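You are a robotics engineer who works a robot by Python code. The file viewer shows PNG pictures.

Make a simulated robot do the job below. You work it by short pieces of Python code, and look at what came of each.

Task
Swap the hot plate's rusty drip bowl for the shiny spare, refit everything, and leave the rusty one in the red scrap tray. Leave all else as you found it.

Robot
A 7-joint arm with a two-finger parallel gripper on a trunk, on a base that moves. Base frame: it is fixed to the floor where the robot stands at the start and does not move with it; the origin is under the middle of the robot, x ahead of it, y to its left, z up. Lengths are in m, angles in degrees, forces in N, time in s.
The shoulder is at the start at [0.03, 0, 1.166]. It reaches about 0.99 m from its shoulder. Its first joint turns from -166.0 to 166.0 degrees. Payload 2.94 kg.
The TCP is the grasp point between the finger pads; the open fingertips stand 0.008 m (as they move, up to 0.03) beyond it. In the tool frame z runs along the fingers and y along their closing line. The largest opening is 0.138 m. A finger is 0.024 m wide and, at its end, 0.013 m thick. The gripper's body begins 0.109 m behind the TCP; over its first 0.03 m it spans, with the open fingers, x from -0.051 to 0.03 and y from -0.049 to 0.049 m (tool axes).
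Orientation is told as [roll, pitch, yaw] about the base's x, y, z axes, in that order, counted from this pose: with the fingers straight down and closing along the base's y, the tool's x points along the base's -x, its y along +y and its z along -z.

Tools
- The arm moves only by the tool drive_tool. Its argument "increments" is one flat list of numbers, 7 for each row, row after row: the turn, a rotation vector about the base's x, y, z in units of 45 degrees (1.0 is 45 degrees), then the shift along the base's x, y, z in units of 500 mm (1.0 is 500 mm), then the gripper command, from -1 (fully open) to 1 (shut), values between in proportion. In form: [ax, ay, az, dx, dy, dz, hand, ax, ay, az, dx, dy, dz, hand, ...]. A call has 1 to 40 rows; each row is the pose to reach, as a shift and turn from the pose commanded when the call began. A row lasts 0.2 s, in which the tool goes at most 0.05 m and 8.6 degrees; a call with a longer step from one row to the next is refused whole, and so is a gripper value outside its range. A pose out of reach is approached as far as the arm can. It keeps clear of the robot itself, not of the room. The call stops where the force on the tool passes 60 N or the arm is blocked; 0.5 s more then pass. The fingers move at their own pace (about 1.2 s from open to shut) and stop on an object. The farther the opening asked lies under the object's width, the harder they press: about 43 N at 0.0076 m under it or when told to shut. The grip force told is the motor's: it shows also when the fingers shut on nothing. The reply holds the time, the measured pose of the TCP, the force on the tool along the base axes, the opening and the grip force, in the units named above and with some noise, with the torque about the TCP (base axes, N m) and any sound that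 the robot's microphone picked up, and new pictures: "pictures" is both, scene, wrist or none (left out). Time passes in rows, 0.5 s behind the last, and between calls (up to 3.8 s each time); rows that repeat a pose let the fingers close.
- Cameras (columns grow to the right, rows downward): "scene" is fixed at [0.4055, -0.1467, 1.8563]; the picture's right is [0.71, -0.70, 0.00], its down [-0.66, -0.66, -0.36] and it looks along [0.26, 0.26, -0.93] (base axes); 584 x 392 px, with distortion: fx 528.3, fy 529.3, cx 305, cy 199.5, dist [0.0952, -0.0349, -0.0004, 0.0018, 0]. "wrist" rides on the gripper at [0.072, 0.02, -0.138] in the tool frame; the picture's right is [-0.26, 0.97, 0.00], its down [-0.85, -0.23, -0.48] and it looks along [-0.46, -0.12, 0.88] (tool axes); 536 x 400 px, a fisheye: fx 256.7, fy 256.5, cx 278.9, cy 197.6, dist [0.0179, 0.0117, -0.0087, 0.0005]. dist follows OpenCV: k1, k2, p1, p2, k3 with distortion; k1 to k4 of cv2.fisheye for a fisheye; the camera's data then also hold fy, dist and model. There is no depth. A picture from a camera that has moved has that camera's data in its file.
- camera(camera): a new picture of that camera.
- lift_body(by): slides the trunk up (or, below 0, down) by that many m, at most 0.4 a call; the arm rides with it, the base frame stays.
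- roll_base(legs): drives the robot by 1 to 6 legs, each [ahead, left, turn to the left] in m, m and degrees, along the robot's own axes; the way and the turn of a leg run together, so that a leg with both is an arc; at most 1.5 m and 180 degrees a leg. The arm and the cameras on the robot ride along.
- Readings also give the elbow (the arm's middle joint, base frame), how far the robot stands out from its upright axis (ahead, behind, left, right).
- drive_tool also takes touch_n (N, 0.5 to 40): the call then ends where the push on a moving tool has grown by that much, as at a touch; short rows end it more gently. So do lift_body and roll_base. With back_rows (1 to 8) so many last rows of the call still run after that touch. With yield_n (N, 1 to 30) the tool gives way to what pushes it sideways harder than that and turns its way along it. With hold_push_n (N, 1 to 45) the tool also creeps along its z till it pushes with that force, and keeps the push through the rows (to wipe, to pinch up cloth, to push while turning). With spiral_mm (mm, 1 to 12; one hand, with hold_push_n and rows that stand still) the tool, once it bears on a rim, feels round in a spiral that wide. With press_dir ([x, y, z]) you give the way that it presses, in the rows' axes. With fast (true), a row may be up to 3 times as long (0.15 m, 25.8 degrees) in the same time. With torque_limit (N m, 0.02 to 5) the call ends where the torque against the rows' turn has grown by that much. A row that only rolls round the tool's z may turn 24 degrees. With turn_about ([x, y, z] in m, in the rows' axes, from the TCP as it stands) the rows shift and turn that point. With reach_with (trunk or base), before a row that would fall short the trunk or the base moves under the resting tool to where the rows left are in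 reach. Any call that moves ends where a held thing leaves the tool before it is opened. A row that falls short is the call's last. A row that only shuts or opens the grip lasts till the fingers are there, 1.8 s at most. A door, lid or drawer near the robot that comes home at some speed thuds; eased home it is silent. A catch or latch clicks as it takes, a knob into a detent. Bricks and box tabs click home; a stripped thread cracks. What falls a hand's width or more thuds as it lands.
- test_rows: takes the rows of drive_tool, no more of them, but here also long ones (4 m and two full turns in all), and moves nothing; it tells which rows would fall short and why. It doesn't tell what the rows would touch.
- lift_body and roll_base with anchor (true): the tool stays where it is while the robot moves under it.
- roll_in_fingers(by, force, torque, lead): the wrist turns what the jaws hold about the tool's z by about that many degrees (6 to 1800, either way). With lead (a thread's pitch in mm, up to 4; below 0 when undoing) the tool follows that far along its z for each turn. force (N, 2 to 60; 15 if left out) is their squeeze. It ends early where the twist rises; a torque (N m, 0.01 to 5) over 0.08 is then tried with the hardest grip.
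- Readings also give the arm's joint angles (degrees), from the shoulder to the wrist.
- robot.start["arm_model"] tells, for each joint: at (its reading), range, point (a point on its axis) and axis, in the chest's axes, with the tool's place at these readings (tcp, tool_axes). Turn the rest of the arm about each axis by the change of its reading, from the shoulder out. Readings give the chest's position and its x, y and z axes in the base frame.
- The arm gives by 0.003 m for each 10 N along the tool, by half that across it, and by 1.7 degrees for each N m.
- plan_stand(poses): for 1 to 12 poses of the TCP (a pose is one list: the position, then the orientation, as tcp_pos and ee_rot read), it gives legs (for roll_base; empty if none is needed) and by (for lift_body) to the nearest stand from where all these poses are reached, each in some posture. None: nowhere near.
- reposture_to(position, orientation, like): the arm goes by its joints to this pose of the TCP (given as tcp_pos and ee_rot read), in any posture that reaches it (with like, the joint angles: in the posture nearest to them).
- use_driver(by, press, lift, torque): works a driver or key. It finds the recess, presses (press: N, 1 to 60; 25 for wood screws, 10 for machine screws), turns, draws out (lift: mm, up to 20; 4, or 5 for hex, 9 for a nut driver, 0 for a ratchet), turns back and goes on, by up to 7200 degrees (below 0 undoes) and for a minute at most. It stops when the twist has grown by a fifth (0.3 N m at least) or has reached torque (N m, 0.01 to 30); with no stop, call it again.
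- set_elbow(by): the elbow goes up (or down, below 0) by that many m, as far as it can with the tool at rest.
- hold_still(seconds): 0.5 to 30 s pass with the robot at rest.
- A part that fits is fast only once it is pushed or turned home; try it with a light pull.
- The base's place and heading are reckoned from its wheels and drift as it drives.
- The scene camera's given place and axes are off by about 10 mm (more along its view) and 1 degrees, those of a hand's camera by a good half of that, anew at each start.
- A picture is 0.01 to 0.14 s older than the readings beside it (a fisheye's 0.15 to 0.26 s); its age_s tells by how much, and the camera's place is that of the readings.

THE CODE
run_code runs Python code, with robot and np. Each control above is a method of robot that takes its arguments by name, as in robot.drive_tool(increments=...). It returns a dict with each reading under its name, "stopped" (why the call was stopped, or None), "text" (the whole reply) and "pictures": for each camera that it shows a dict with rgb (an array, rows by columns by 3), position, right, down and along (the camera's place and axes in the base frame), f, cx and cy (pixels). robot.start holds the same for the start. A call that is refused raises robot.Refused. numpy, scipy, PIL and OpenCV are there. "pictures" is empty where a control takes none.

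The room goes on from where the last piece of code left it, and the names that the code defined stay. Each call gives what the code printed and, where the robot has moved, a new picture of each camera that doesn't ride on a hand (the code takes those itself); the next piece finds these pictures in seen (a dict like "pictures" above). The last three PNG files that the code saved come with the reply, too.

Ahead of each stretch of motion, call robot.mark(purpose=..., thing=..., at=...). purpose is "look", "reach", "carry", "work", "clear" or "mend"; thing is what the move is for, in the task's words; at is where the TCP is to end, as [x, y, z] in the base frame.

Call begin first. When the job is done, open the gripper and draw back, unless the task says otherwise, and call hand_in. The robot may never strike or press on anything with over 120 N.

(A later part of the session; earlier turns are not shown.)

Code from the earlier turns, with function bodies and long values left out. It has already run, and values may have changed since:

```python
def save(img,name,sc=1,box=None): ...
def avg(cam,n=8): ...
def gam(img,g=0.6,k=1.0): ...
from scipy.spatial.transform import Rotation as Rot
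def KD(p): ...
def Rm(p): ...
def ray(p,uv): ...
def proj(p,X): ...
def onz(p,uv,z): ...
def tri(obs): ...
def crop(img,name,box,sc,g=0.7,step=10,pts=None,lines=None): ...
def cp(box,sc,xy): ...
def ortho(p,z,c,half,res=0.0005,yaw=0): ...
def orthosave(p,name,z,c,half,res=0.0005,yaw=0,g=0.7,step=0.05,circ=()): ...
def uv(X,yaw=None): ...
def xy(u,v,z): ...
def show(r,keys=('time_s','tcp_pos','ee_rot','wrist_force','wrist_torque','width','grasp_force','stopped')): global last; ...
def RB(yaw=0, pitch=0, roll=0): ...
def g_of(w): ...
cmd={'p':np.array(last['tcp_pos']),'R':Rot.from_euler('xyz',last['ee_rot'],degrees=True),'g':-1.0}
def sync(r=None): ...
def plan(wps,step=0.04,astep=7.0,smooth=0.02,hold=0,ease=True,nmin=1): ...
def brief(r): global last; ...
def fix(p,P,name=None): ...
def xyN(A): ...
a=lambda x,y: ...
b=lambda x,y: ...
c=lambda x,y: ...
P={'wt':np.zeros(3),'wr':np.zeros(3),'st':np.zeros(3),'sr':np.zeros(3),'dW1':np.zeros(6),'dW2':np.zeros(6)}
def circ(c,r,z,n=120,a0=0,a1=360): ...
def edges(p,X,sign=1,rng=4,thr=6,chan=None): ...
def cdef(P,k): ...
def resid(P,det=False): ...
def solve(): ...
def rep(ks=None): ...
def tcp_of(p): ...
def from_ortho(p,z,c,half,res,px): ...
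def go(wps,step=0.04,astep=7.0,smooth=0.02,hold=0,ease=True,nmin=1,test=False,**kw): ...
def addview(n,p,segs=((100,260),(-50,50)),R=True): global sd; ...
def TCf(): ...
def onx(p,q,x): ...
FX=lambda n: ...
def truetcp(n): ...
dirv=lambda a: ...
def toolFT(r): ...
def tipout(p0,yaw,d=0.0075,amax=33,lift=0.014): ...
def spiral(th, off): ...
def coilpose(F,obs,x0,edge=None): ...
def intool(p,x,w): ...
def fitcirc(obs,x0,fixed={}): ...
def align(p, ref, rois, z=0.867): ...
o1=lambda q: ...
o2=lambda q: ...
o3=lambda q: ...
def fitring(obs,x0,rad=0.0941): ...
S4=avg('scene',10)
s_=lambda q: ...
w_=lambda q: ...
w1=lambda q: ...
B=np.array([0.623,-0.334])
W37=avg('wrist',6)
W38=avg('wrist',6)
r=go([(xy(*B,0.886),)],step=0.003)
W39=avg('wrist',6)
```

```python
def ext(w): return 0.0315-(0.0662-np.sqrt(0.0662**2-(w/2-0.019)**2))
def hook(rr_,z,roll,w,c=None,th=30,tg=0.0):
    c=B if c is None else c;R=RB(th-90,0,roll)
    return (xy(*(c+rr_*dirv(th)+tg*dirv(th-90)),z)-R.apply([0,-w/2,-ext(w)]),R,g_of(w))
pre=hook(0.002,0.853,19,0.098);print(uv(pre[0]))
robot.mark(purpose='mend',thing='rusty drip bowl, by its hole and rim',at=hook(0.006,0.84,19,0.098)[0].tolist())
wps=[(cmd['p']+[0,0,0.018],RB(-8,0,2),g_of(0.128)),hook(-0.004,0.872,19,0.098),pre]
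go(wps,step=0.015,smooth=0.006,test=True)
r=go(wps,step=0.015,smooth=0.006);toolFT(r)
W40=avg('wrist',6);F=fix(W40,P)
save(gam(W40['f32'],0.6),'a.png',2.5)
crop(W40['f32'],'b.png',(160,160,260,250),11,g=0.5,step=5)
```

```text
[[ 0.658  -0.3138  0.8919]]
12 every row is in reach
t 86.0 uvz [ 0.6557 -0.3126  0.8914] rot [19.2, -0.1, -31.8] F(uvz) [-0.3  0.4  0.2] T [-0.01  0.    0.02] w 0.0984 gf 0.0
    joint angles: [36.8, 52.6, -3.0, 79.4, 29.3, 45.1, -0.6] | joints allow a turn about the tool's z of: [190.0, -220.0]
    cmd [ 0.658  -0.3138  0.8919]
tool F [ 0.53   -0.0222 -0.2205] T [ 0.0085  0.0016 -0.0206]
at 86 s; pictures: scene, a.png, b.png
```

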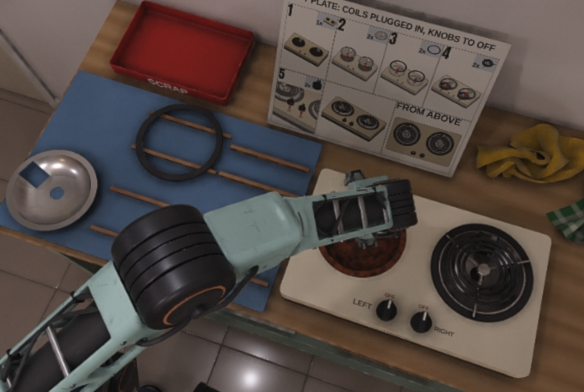

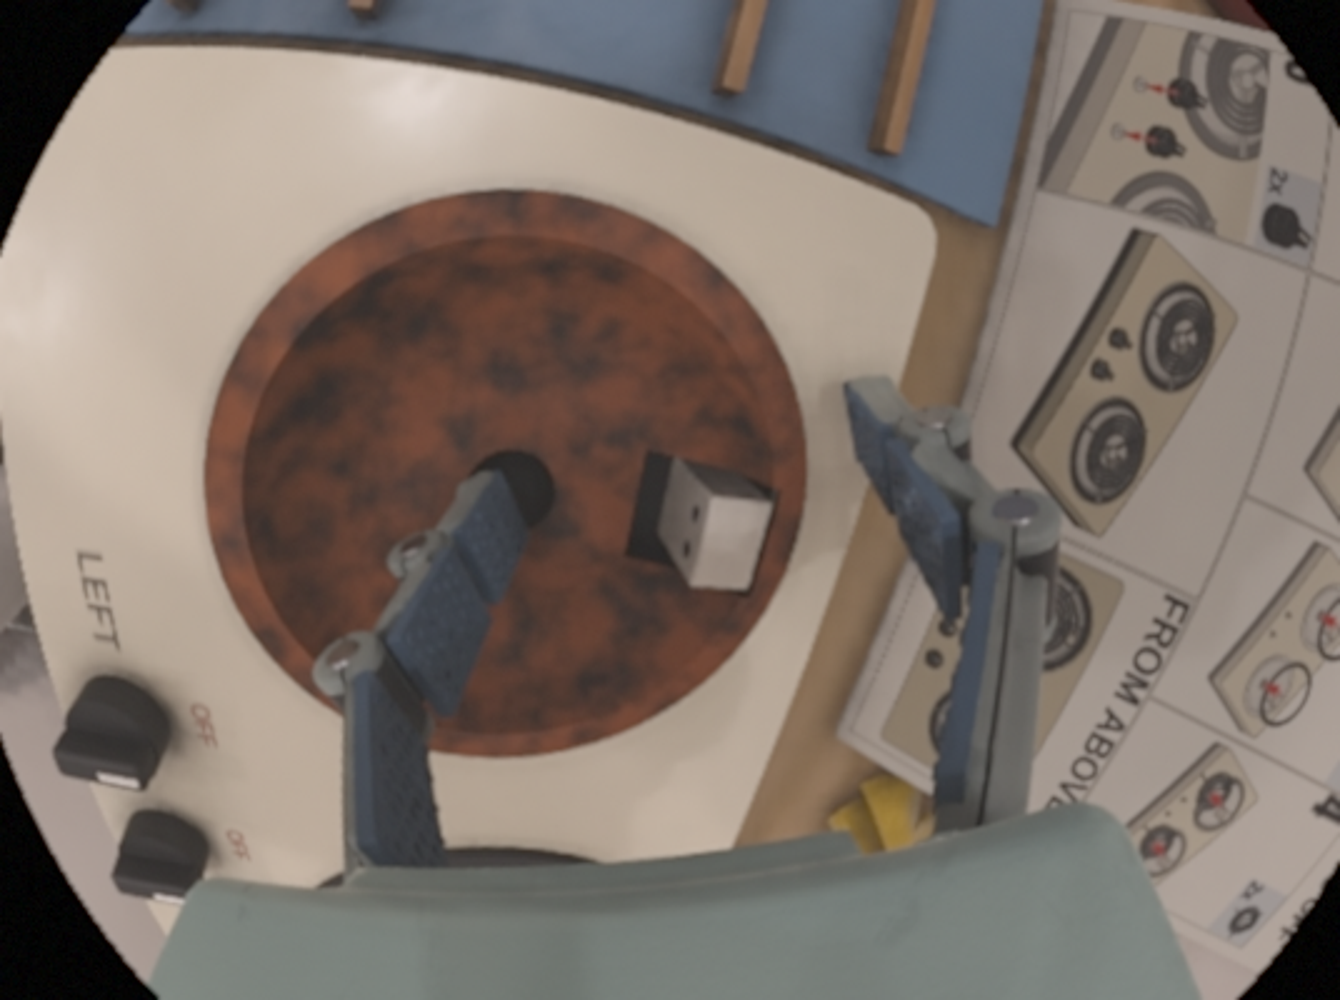

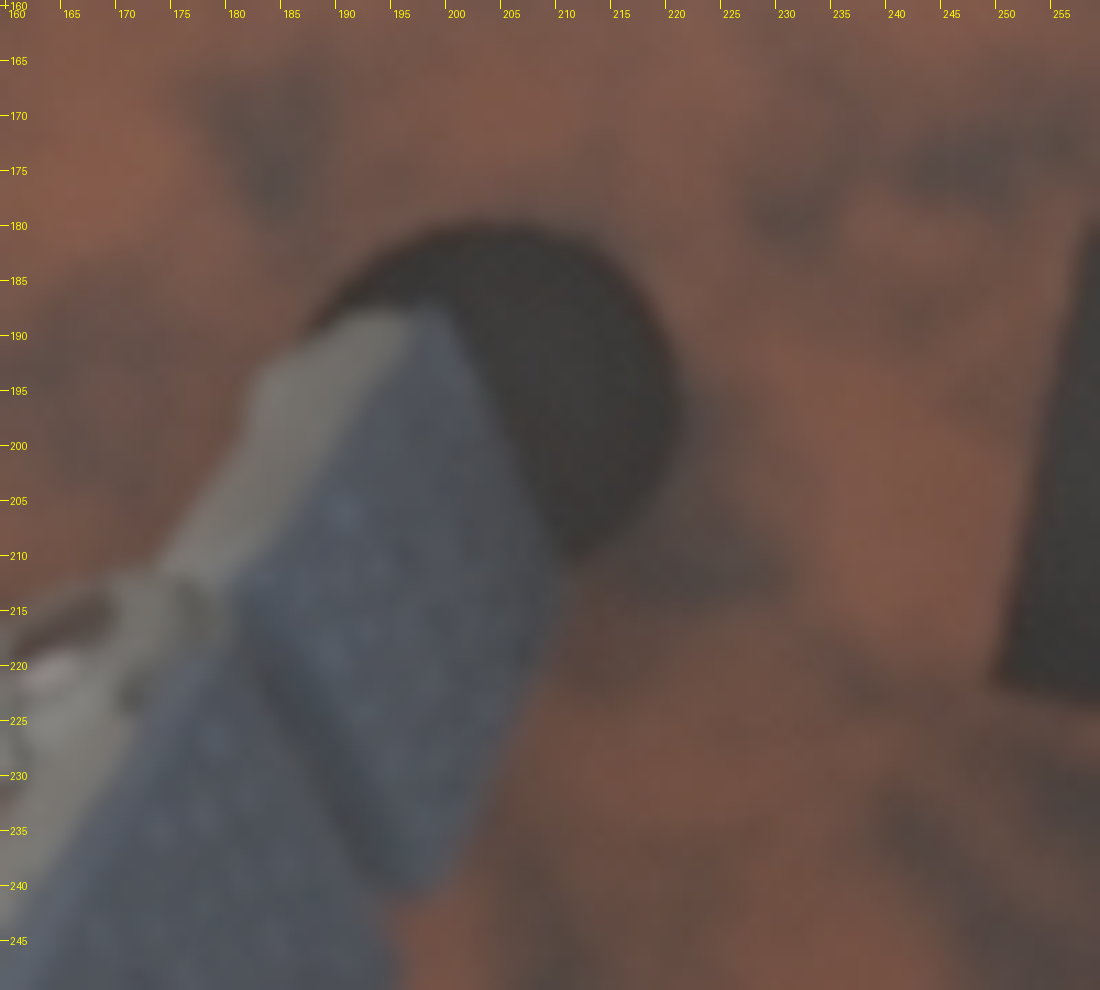

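```python
def bowlrel(W,w,segs=((5,255),(310,360)),x0=None,th=30):
    F=fix(W,P);x=fitring([(F,segs,1,6,None)],[*B,0.869,0,0] if x0 is None else x0,0.0879)
    t,e=tcp_of(W);Rh=Rot.from_euler('xyz',e,degrees=True);Rb=Rot.from_rotvec([x[3],x[4],0])
    for s in(-1,1):
        q=Rb.inv().apply(uv(t+Rh.apply([0,s*w/2,-ext(w)+0.0015]))[0]-x[:3]);print('tip',s,'rad %.4f tang %.4f z %.4f'%(q[:2]@dirv(th),q[:2]@dirv(th-90),q[2]))
    return x
x=bowlrel(W40,0.0984)
xh=fitcirc([(F,((-20,170),),1,1.5,(1,0,-1))],[*B,0.8455,0.0137],{2:x[2]-0.0235})
t,e=tcp_of(W40);q=uv(t+Rot.from_euler('xyz',e,degrees=True).apply([0,-0.0492,-0.0225]))[0];d=q[:2]-xh[:2];print(q,d@dirv(30),d@dirv(-60))
```

```text
ring [ 0.6233 -0.3341  0.8688] off [ 0.0009 -0.001 ] tilt [ 0.6276 -0.0105] n [93] med px 0.09550382858796069
tip -1 rad 0.0007 tang 0.0001 z -0.0144
tip 1 rad 0.0938 tang 0.0002 z 0.0173
circle [ 0.6234 -0.3344  0.8453  0.0145] n [63] rms px 0.47924805865583997
[ 0.6239 -0.3337  0.8545] 0.0008311287278548 -0.0003836219262415527
at 86 s; pictures: none, as the robot has not moved
```

```python
r=go([hook(0.0075,0.8375,19,0.098)],step=0.002,ease=False,touch_n=4);toolFT(r)
W41=avg('wrist',6);x=bowlrel(W41,0.0984)
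crop(W41['f32'],'b.png',(150,140,370,270),6,g=0.5,step=10)
```

```text
t 87.3 uvz [ 0.6578 -0.3134  0.8896] rot [19.0, 0.0, -31.7] F(uvz) [ 1.4 -0.9  1.3] T [-0.05  0.03  0.  ] w 0.0984 gf 0.1
    joint angles: [36.7, 53.0, -3.0, 79.2, 29.2, 44.9, -0.5] | joints allow a turn about the tool's z of: [190.0, -220.0] | stopped in row 4: the force on the tool changed by as much as was asked; the commanded pose now lies on the row's line, as far along as the tool got
    cmd [ 0.6586 -0.3134  0.8898]
tool F [-1.4989  1.1874 -0.966 ] T [ 0.051  -0.0298 -0.0103]
ring [ 0.6235 -0.3335  0.8688] off [ 0.0011 -0.0004] tilt [ 0.5883 -0.0866] n [93] med px 0.08973333274838684
tip -1 rad 0.0008 tang 0.0000 z -0.0175
tip 1 rad 0.0940 tang -0.0000 z 0.0141
at 87 s; pictures: scene, b.png
```

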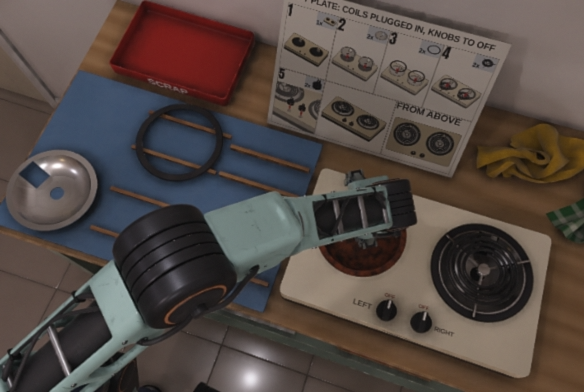

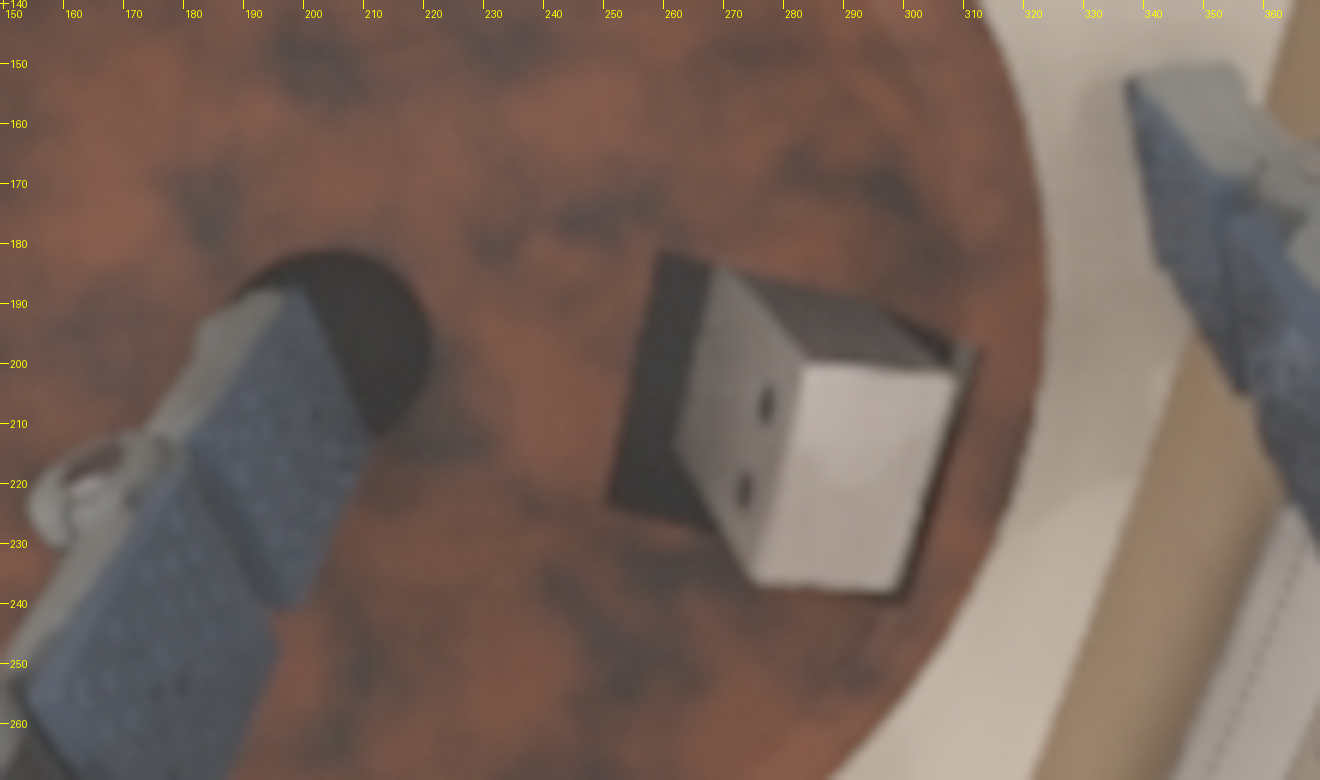

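```python
TH=35;WB=0.036
robot.mark(purpose='mend',thing='rusty drip bowl: ease its back rim up',at=hook(0.079,0.871,-6,WB,th=TH)[0].tolist())
r=go([hook(0.012,0.862,18,0.09,th=31),hook(0.05,0.866,14,0.052,th=TH),hook(0.064,0.8625,12,WB,th=TH)],step=0.008,smooth=0.003);toolFT(r)
r=go([(cmd['p']+xy(*(0.014*dirv(25)),0),)],step=0.002,ease=False,touch_n=3);toolFT(r)
W42=avg('wrist',6);x=bowlrel(W42,r['width'],((60,300),),th=TH)
save(gam(W42['f32'],0.6),'a.png',2.5)
```

```text
t 89.1 uvz [ 0.6847 -0.2911  0.8964] rot [12.1, 0.0, -26.7] F(uvz) [-0.  -1.1 -0.3] T [ 0.   -0.04  0.  ] w 0.0361 gf 0.0
    joint angles: [28.3, 55.2, -7.5, 71.9, 22.7, 51.0, 6.8] | joints allow a turn about the tool's z of: [180.0, -220.0]
    cmd [ 0.6845 -0.2909  0.897 ]
tool F [-0.896  -0.7167  0.1532] T [-0.0313 -0.0174 -0.0037]
t 90.8 uvz [ 0.6903 -0.2891  0.8971] rot [12.2, -0.1, -26.7] F(uvz) [ 0.3 -0.6  0.2] T [-0.03 -0.01  0.  ] w 0.0361 gf 0.2
    joint angles: [27.8, 55.6, -7.6, 71.0, 22.6, 51.3, 7.5] | joints allow a turn about the tool's z of: [180.0, -220.0] | stopped in row 6: the force on the tool changed by as much as was asked; the commanded pose now lies on the row's line, as far along as the tool got
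    cmd [ 0.6899 -0.2884  0.897 ]
tool F [-0.7161 -0.0438 -0.2128] T [ 0.0089 -0.0262 -0.0057]
ring [ 0.6236 -0.333   0.8679] off [0.0012 0.0001] tilt [0.8351 0.0079] n [73] med px 0.08183397409667188
tip -1 rad 0.0684 tang 0.0011 z -0.0061
tip 1 rad 0.1038 tang 0.0011 z 0.0012
at 91 s; pictures: scene, a.png
```

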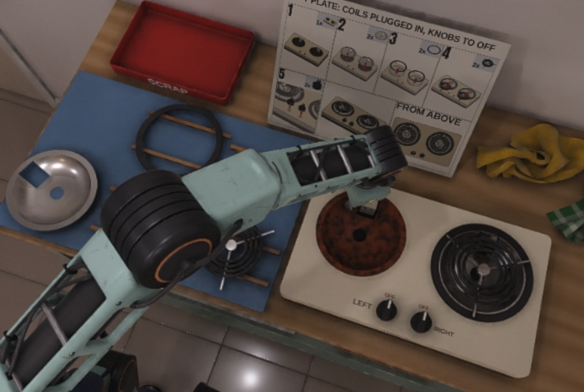

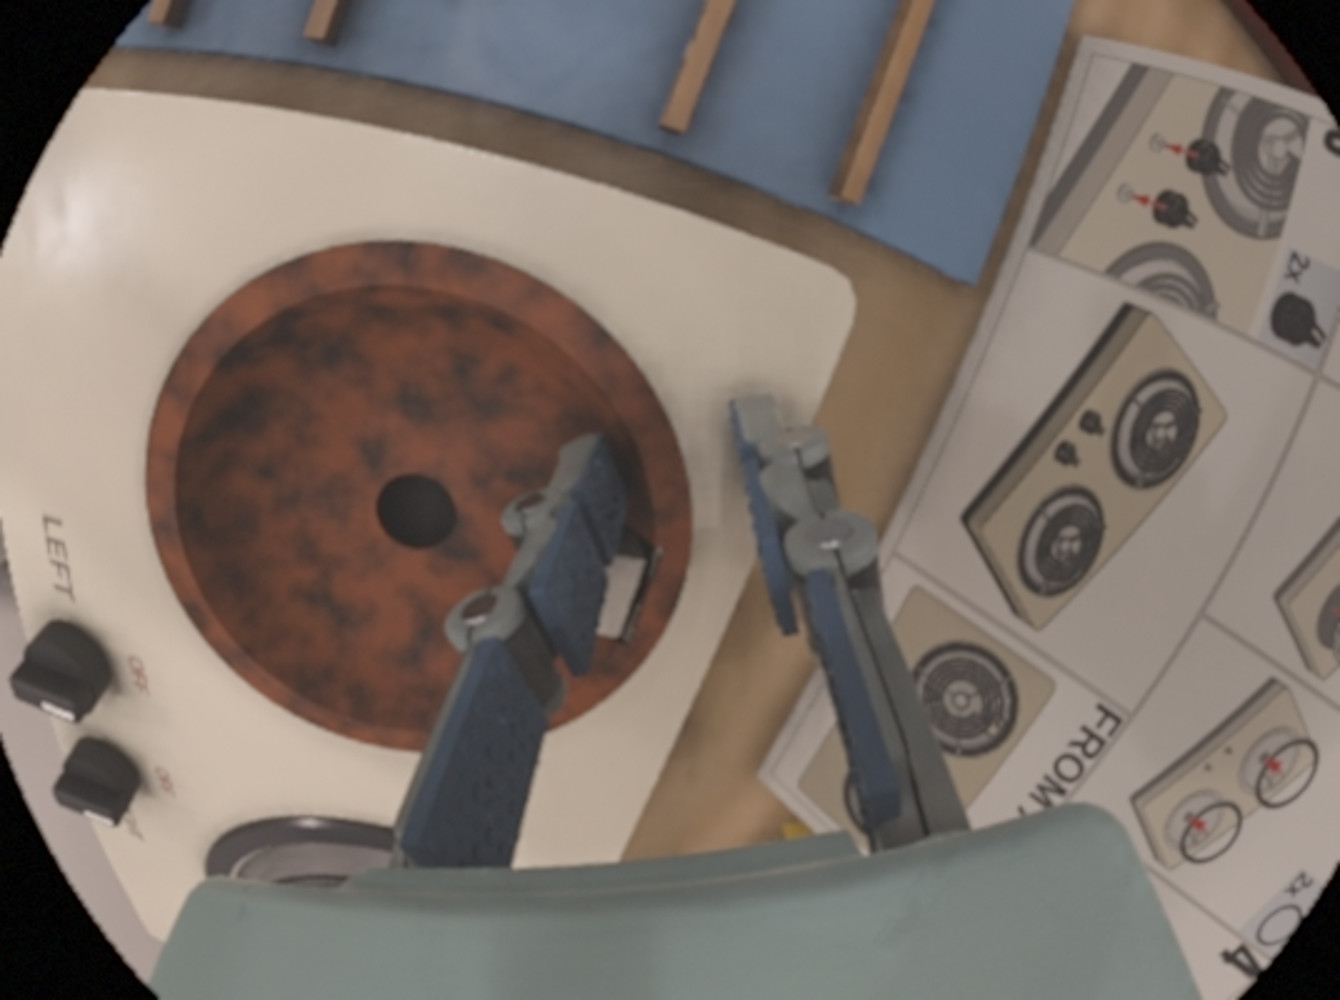

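```python
tip0=cmd['p']+cmd['R'].apply([0,-WB/2,-ext(WB)])
def tipto(dr,dz,roll,w=WB,t0=None):
    R=RB(TH-90,0,roll);return ((tip0 if t0 is None else t0)+xy(*(dr*dirv(22)),dz)-R.apply([0,-w/2,-ext(w)]),R,g_of(w))
wps=[tipto(0.0015,0,12)]+[tipto(0.0015+0.0055*s,0.009*s,12-12*s) for s in(0.33,0.66,1)]
rows,end=plan(wps,step=0.0015,astep=1.5,smooth=0,ease=False)
rows=np.r_[rows[:1],rows[:1],rows]
robot.mark(purpose='work',thing='rusty drip bowl: ease its back rim up',at=end[0].tolist())
r=robot.drive_tool(increments=rows.ravel().tolist(),hold_push_n=5,press_dir=xy(*dirv(22),0).tolist());brief(r);toolFT(r)
cmd['p'],cmd['R'],cmd['g']=end;print('nominal',uv(cmd['p']))
W43=avg('wrist',6);x=bowlrel(W43,r['width'],((60,300),),x0=[0.627,-0.331,0.872,0.02,-0.03],th=TH)
save(gam(W43['f32'],0.6),'a.png',2.5)
```

```text
t 93.8 uvz [ 0.7016 -0.2822  0.9032] rot [0.0, -0.4, -27.0] F(uvz) [-2.8  0.6  0.5] T [-0.05  0.08 -0.01] w 0.0368 gf 1.1
    joint angles: [18.9, 60.2, -15.1, 60.8, 14.9, 60.5, 19.5] | joints allow a turn about the tool's z of: [170.0, -220.0]
tool F [ 2.039  -1.9386 -0.5142] T [0.094  0.0082 0.0093]
nominal [[ 0.7021 -0.2818  0.903 ]]
ring [ 0.6258 -0.3325  0.8717] off [0.0034 0.0006] tilt [0.6231 0.1947] n [75] med px 0.0871676396455791
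tip -1 rad 0.0727 tang 0.0022 z 0.0005
tip 1 rad 0.1095 tang 0.0024 z 0.0004
at 94 s; pictures: scene, a.png
```

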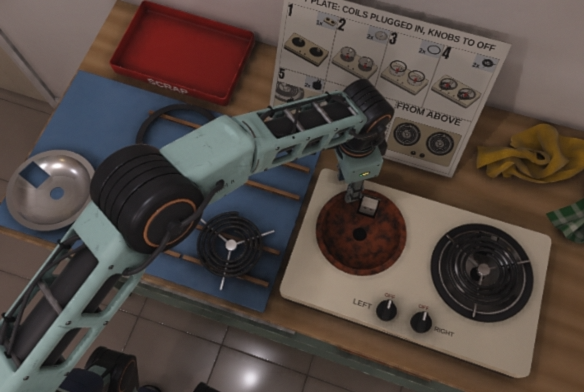

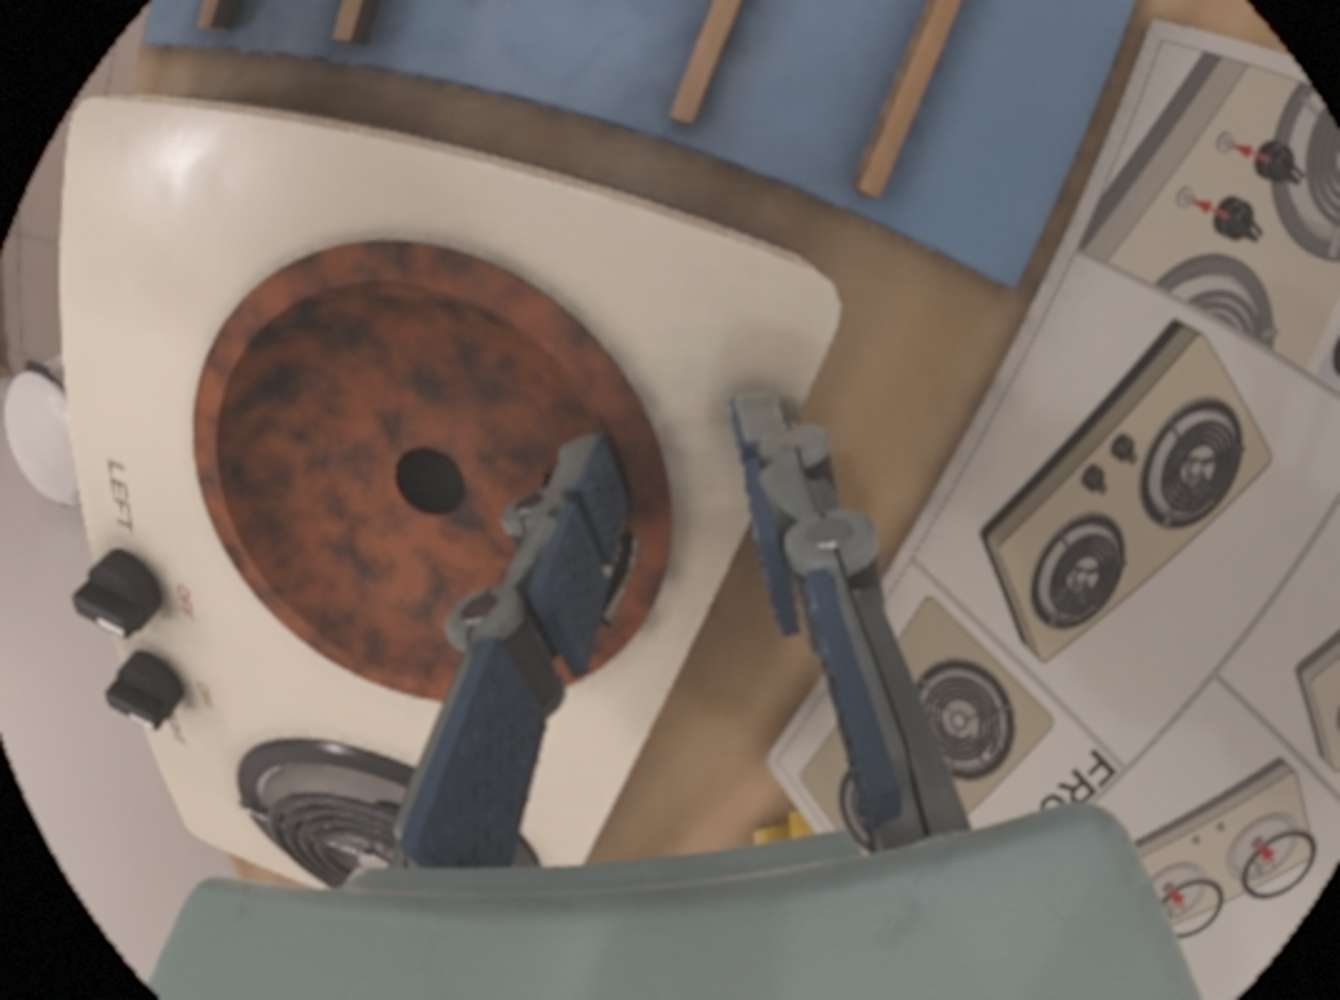

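```python
S5=avg('scene',8)
for W in(W42,W43): x=bowlrel(W,0.0365,((15,310),),x0=[0.625,-0.333,0.87,0.0,0],th=TH)
fitcirc([(fix(S4,P),((60,360),),1,6,None)],[*B,0.869,0.0879],{2:0.869});fitcirc([(fix(S5,P),((60,360),),1,6,None)],[*B,0.869,0.0879],{2:0.869})
fitcirc([(fix(S4,P),((0,360),),1,1.5,(1,0,-1))],[*B,0.8455,0.014],{2:0.8455});fitcirc([(fix(S5,P),((0,360),),1,1.5,(1,0,-1))],[*B,0.8455,0.014],{2:0.8455})
crop(W43['f32'],'a.png',(170,90,330,290),6,g=0.55)
save(gam(np.concatenate([S4['f32'][175:285,305:415],S5['f32'][175:285,305:415]],1),0.55),'b.png',7)
```

```text
ring [ 0.6233 -0.3331  0.8674] off [ 0.0009 -0.    ] tilt [ 0.546  -0.0026] n [88] med px 0.09373920276862682
tip -1 rad 0.0685 tang 0.0012 z -0.0055
tip 1 rad 0.1043 tang 0.0013 z 0.0020
ring [ 0.6249 -0.3328  0.8706] off [0.0025 0.0002] tilt [0.1464 0.1188] n [89] med px 0.12865578169805045
tip -1 rad 0.0738 tang 0.0024 z 0.0018
tip 1 rad 0.1103 tang 0.0026 z 0.0019
circle [ 0.6227 -0.334   0.869   0.0878] n [100] rms px 0.10227474422181894
circle [ 0.6256 -0.3324  0.869   0.0881] n [100] rms px 0.14907075088501445
circle [ 0.6238 -0.3337  0.8455  0.0138] n [120] rms px 0.30822200420630735
circle [ 0.6269 -0.3322  0.8455  0.0138] n [120] rms px 0.32047125124891335
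at 94 s; pictures: a.png, b.png
```

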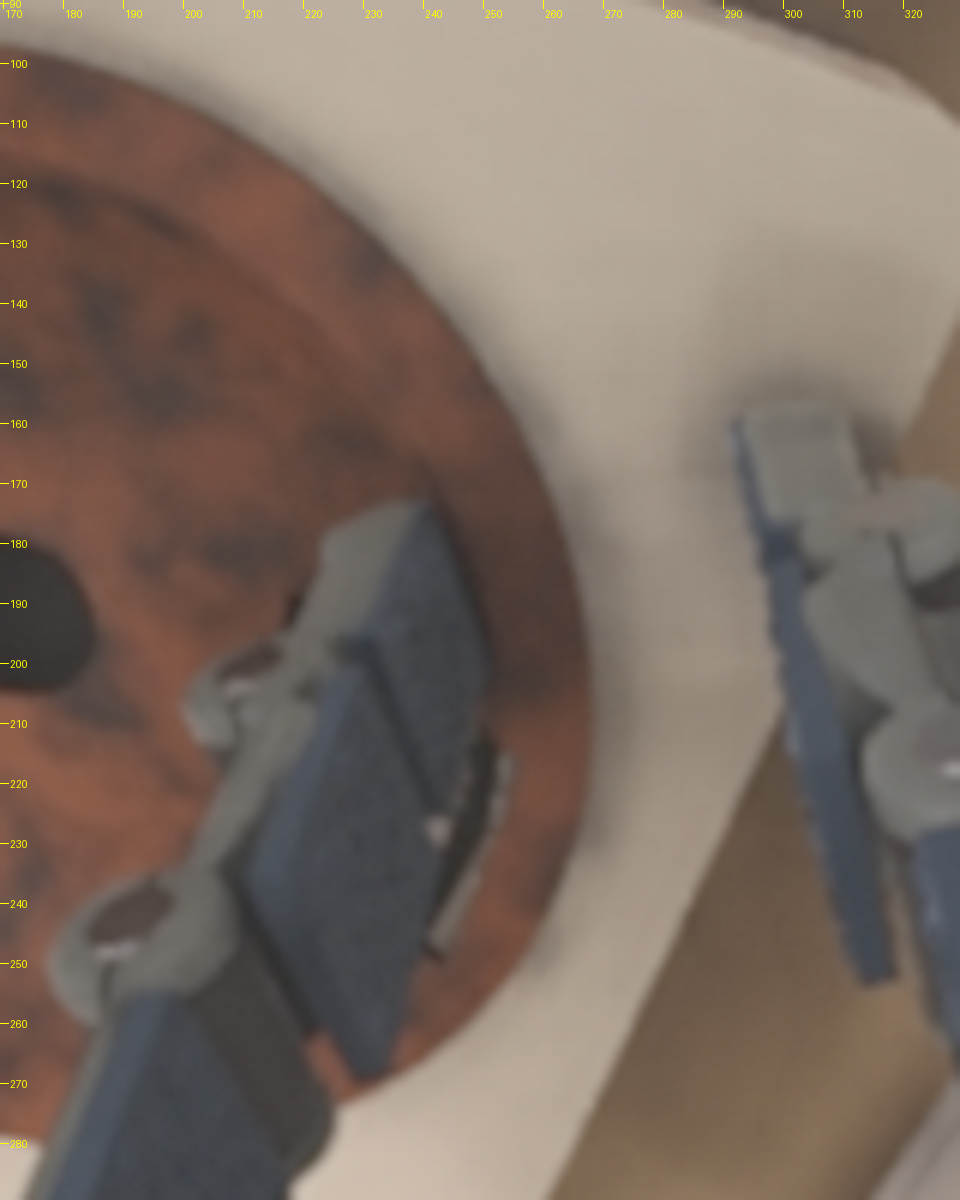

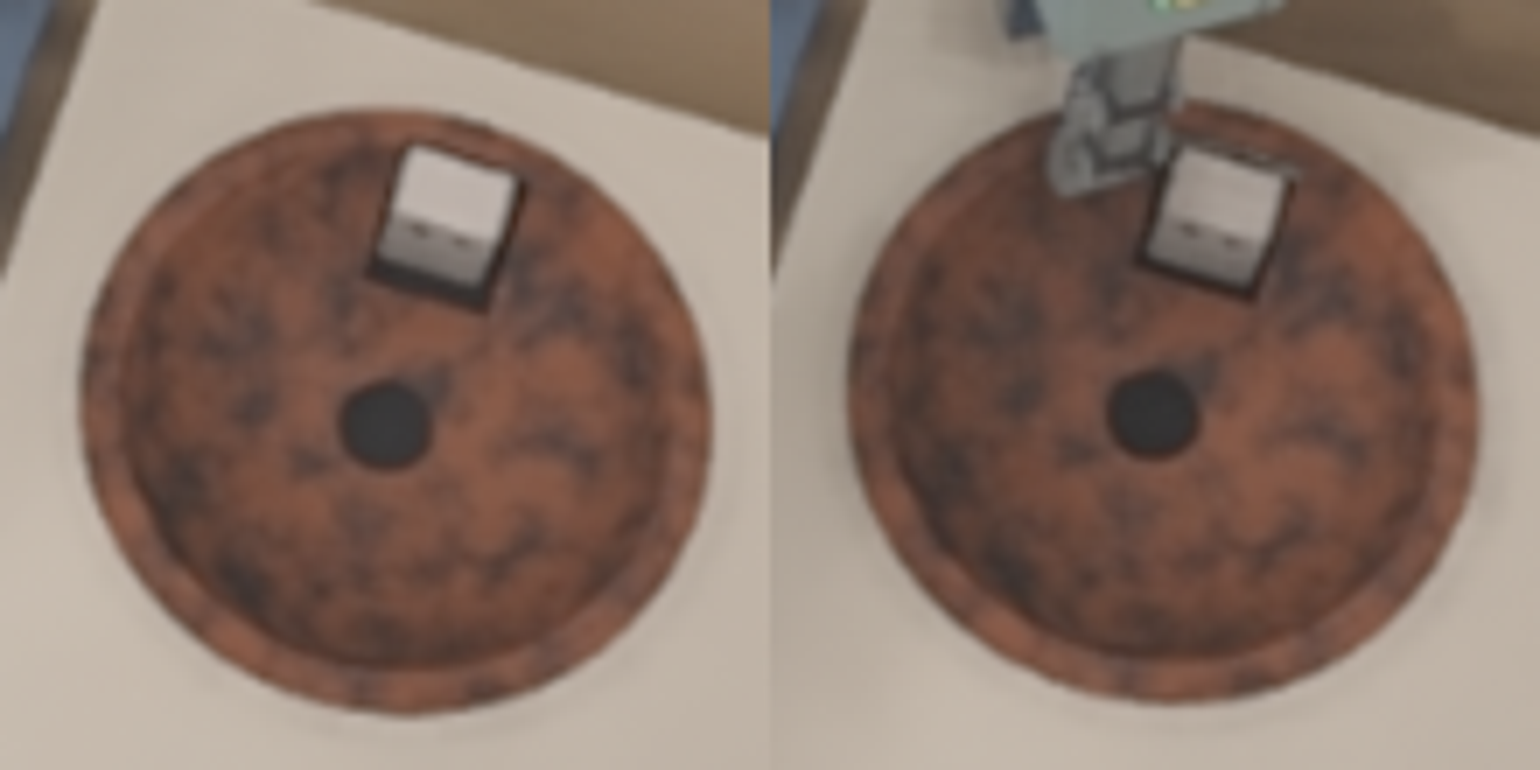

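```python
B=np.array([0.6255,-0.3324])
robot.mark(purpose='mend',thing='rusty drip bowl, by its hole and rim',at=hook(0.009,0.8375,19,0.098)[0].tolist())
r=go([hook(0.05,0.874,8,0.06,th=33),hook(0.008,0.866,19,0.098),hook(0.0045,0.8525,19,0.098)],step=0.014,astep=5,smooth=0.004);toolFT(r)
W44=avg('wrist',6);x=bowlrel(W44,r['width'])
xh=fitcirc([(fix(W44,P),((-20,170),),1,1.5,(1,0,-1))],[*B,0.8455,0.0137],{2:x[2]-0.0235})
crop(W44['f32'],'b.png',(150,140,370,270),6,g=0.5,step=10)
```

```text
t 95.7 uvz [ 0.6612 -0.3105  0.8896] rot [19.2, -0.2, -31.8] F(uvz) [-0.2 -0.7 -1. ] T [-0.02  0.02 -0.02] w 0.0984 gf 0.1
    joint angles: [36.2, 53.1, -2.9, 78.8, 29.1, 44.9, 0.3] | joints allow a turn about the tool's z of: [190.0, -220.0]
    cmd [ 0.6627 -0.3109  0.8914]
tool F [-0.4504 -0.8415  0.7675] T [ 0.0308 -0.0134  0.0164]
ring [ 0.6236 -0.3329  0.8683] off [0.0012 0.0001] tilt [0.4987 0.0206] n [93] med px 0.08324652493792195
tip -1 rad 0.0058 tang -0.0005 z -0.0160
tip 1 rad 0.0989 tang -0.0002 z 0.0159
circle [ 0.6237 -0.3331  0.8448  0.0143] n [61] rms px 0.38279880870568705
at 96 s; pictures: scene, b.png
```

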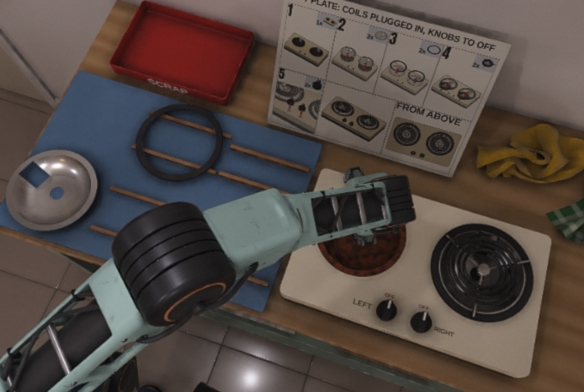

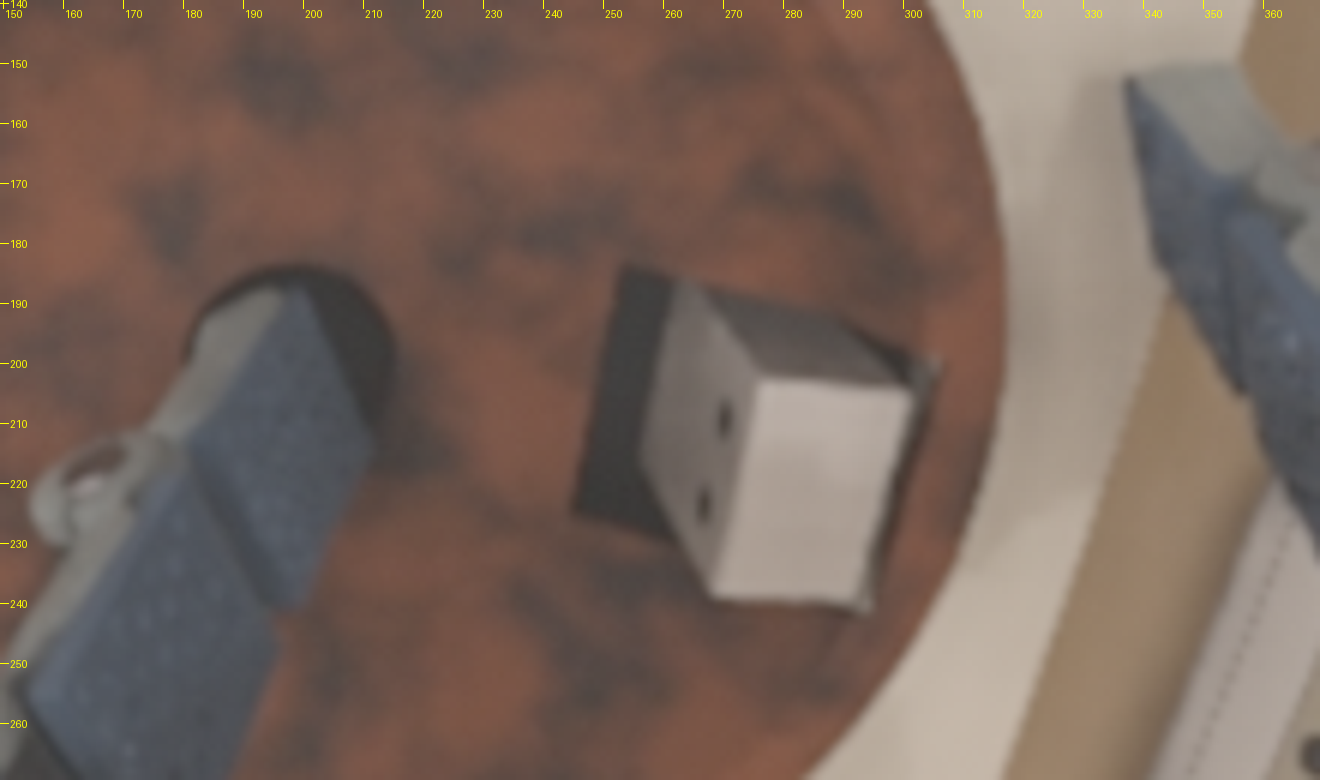

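```python
pa=cmd['p']+xy(*(-0.0012*dirv(30)+0.0004*dirv(-60)),-0.0005);zt=cmd['R'].apply([0,0,-1.])
r=go([(pa,),(pa+0.013*zt,)],step=0.0015,smooth=0,ease=False,touch_n=8);toolFT(r)
W45=avg('wrist',6);x=bowlrel(W45,r['width'])
crop(W45['f32'],'b.png',(150,140,370,270),6,g=0.5,step=10)
```

```text
t 97.5 uvz [ 0.6621 -0.3112  0.8886] rot [18.3, -0.1, -32.1] F(uvz) [-2.   0.9  3.5] T [-0.09  0.17 -0.06] w 0.0984 gf 0.6
    joint angles: [35.4, 53.5, -3.6, 78.2, 28.5, 45.1, 1.4] | joints allow a turn about the tool's z of: [190.0, -220.0] | stopped in row 7: the force on the tool changed by as much as was asked; the commanded pose now lies on the row's line, as far along as the tool got
    cmd [ 0.6625 -0.3115  0.8887]
tool F [ 1.7513 -0.1709 -3.7462] T [ 0.1941 -0.011   0.0592]
ring [ 0.624  -0.333   0.8698] off [0.0016 0.    ] tilt [ 0.7588 -0.0065] n [94] med px 0.08821520874725615
tip -1 rad 0.0057 tang -0.0001 z -0.0187
tip 1 rad 0.0994 tang 0.0002 z 0.0115
at 97 s; pictures: scene, b.png
```

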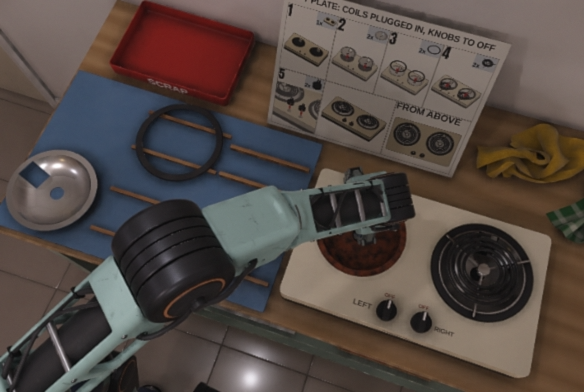

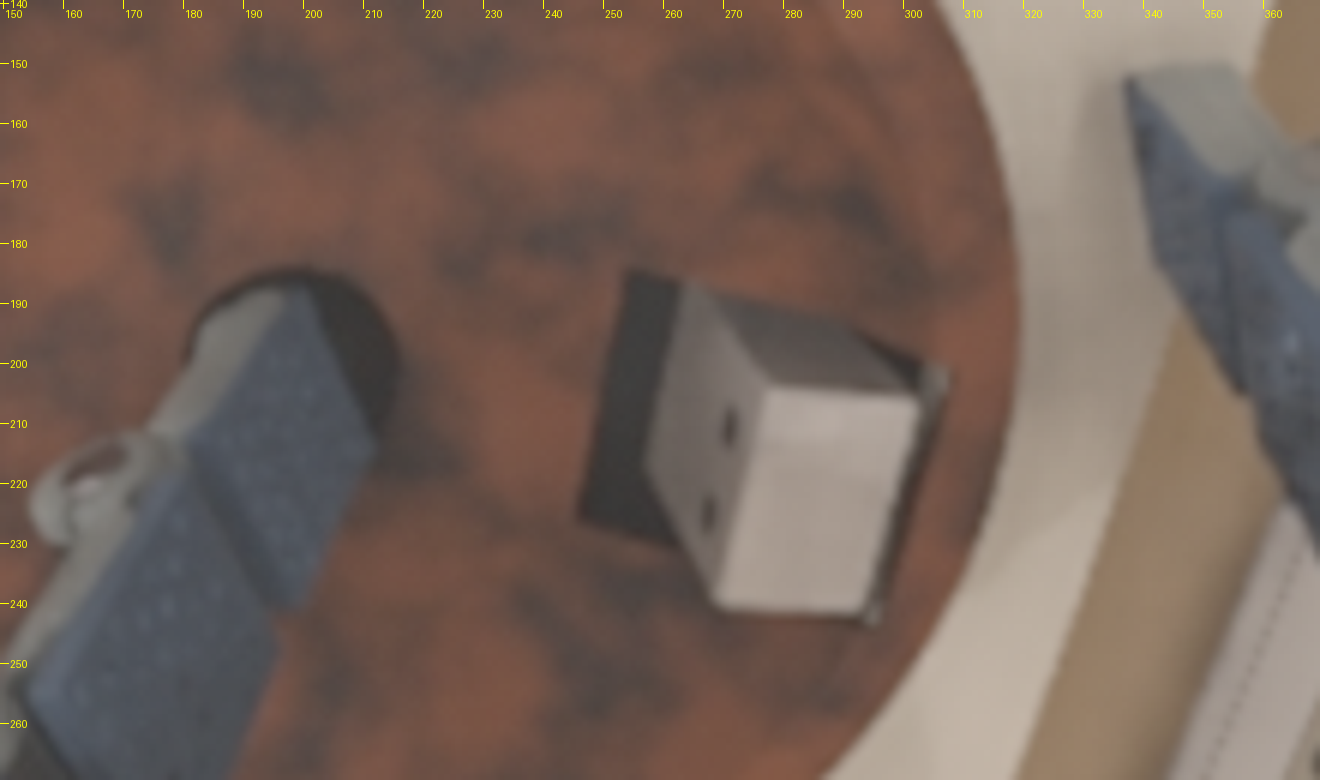

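```python
B=np.array([0.6237,-0.3331]);TH=40;gq=B+0.0815*dirv(TH)
robot.mark(purpose='mend',thing='rusty drip bowl, by its rim',at=xy(*gq,0.898).tolist())
r=go([hook(0.008,0.864,17,0.09),(xy(*(B+0.075*dirv(TH)),0.913),RB(TH-90),g_of(0.028)),(xy(*gq,0.906),None,g_of(0.026))],step=0.012,astep=5,smooth=0.003)
r=go([(xy(*gq,0.895),)],step=0.002,ease=False,touch_n=3);toolFT(r)
W46=avg('wrist',6);x=bowlrel(W46,r['width'],((20,310),),th=TH)
crop(W46['f32'],'a.png',(190,120,330,260),7,g=0.55)
```

```text
t 99.4 uvz [ 0.6858 -0.2792  0.9037] rot [0.3, -0.4, -21.5] F(uvz) [ 0.3 -0.1  0.3] T [-0.03  0.04  0.  ] w 0.0272 gf 0.1
    joint angles: [19.6, 57.1, -13.7, 66.4, 13.7, 57.6, 13.6] | joints allow a turn about the tool's z of: [180.0, -210.0]
    cmd [ 0.6861 -0.2807  0.906 ]
t 100.8 uvz [ 0.6866 -0.2788  0.899 ] rot [0.4, -0.4, -21.5] F(uvz) [-0.5  1.   0.8] T [ 0.02  0.01 -0.02] w 0.0272 gf 0.0
    joint angles: [19.7, 57.5, -13.6, 66.5, 13.8, 57.1, 13.5] | joints allow a turn about the tool's z of: [180.0, -210.0] | stopped in row 5: the force on the tool changed by as much as was asked; the commanded pose now lies on the row's line, as far along as the tool got
    cmd [ 0.6861 -0.2807  0.899 ]
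tool F [ 1.0883  0.3271 -0.8054] T [-0.0018  0.0221  0.0202]
ring [ 0.6242 -0.3339  0.8692] off [ 0.0018 -0.0008] tilt [0.1076 0.2842] n [88] med px 0.10347000293588691
tip -1 rad 0.0690 tang -0.0002 z 0.0011
tip 1 rad 0.0962 tang -0.0002 z 0.0013
at 101 s; pictures: scene, a.png
```

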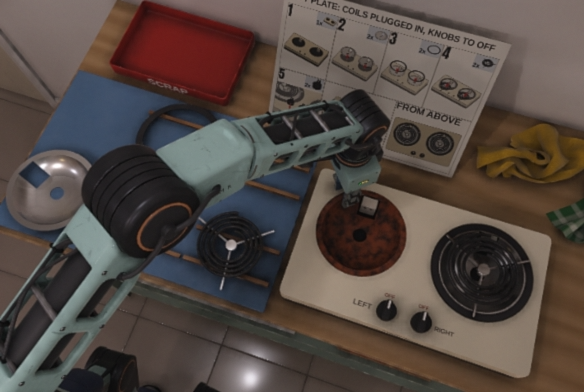

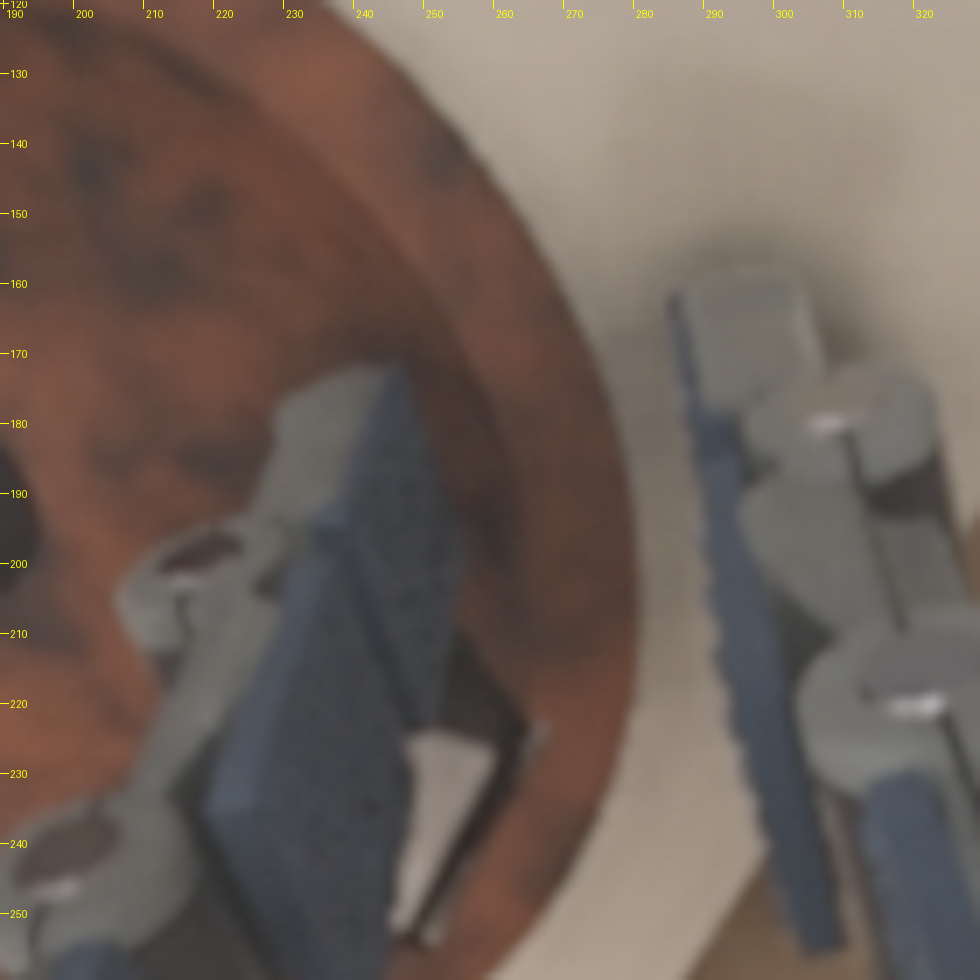

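```python
gq2=gq-0.0014*dirv(TH)
r=go([(xy(*gq2,0.8975),None,g_of(0.02)),(None,None,g_of(0.009))],step=0.0012,smooth=0,ease=False,hold=3);toolFT(r)
W47=avg('wrist',6);x=bowlrel(W47,r['width'],((50,310),),th=TH)
crop(W47['f32'],'a.png',(190,120,330,260),7,g=0.55)
```

```text
t 102.5 uvz [ 0.6841 -0.2825  0.8991] rot [0.3, -0.4, -21.5] F(uvz) [-1.4 -0.6  4.3] T [0.01 0.08 0.01] w 0.0087 gf 0.1
    mean force: [-0.87, -1.29, 2.93] | joint angles: [19.8, 57.7, -13.7, 66.2, 13.7, 57.3, 13.5] | joints allow a turn about the tool's z of: [180.0, -210.0]
    cmd [ 0.6851 -0.2816  0.8975]
tool F [ 0.3162 -1.5037 -2.9402] T [ 0.0535  0.0542 -0.0101]
ring [ 0.6219 -0.3317  0.8685] off [-0.0005  0.0014] tilt [0.4058 0.1741] n [81] med px 0.09539415433332425
tip -1 rad 0.0760 tang 0.0022 z 0.0024
tip 1 rad 0.0847 tang 0.0022 z 0.0024
at 103 s; pictures: scene, a.png
```

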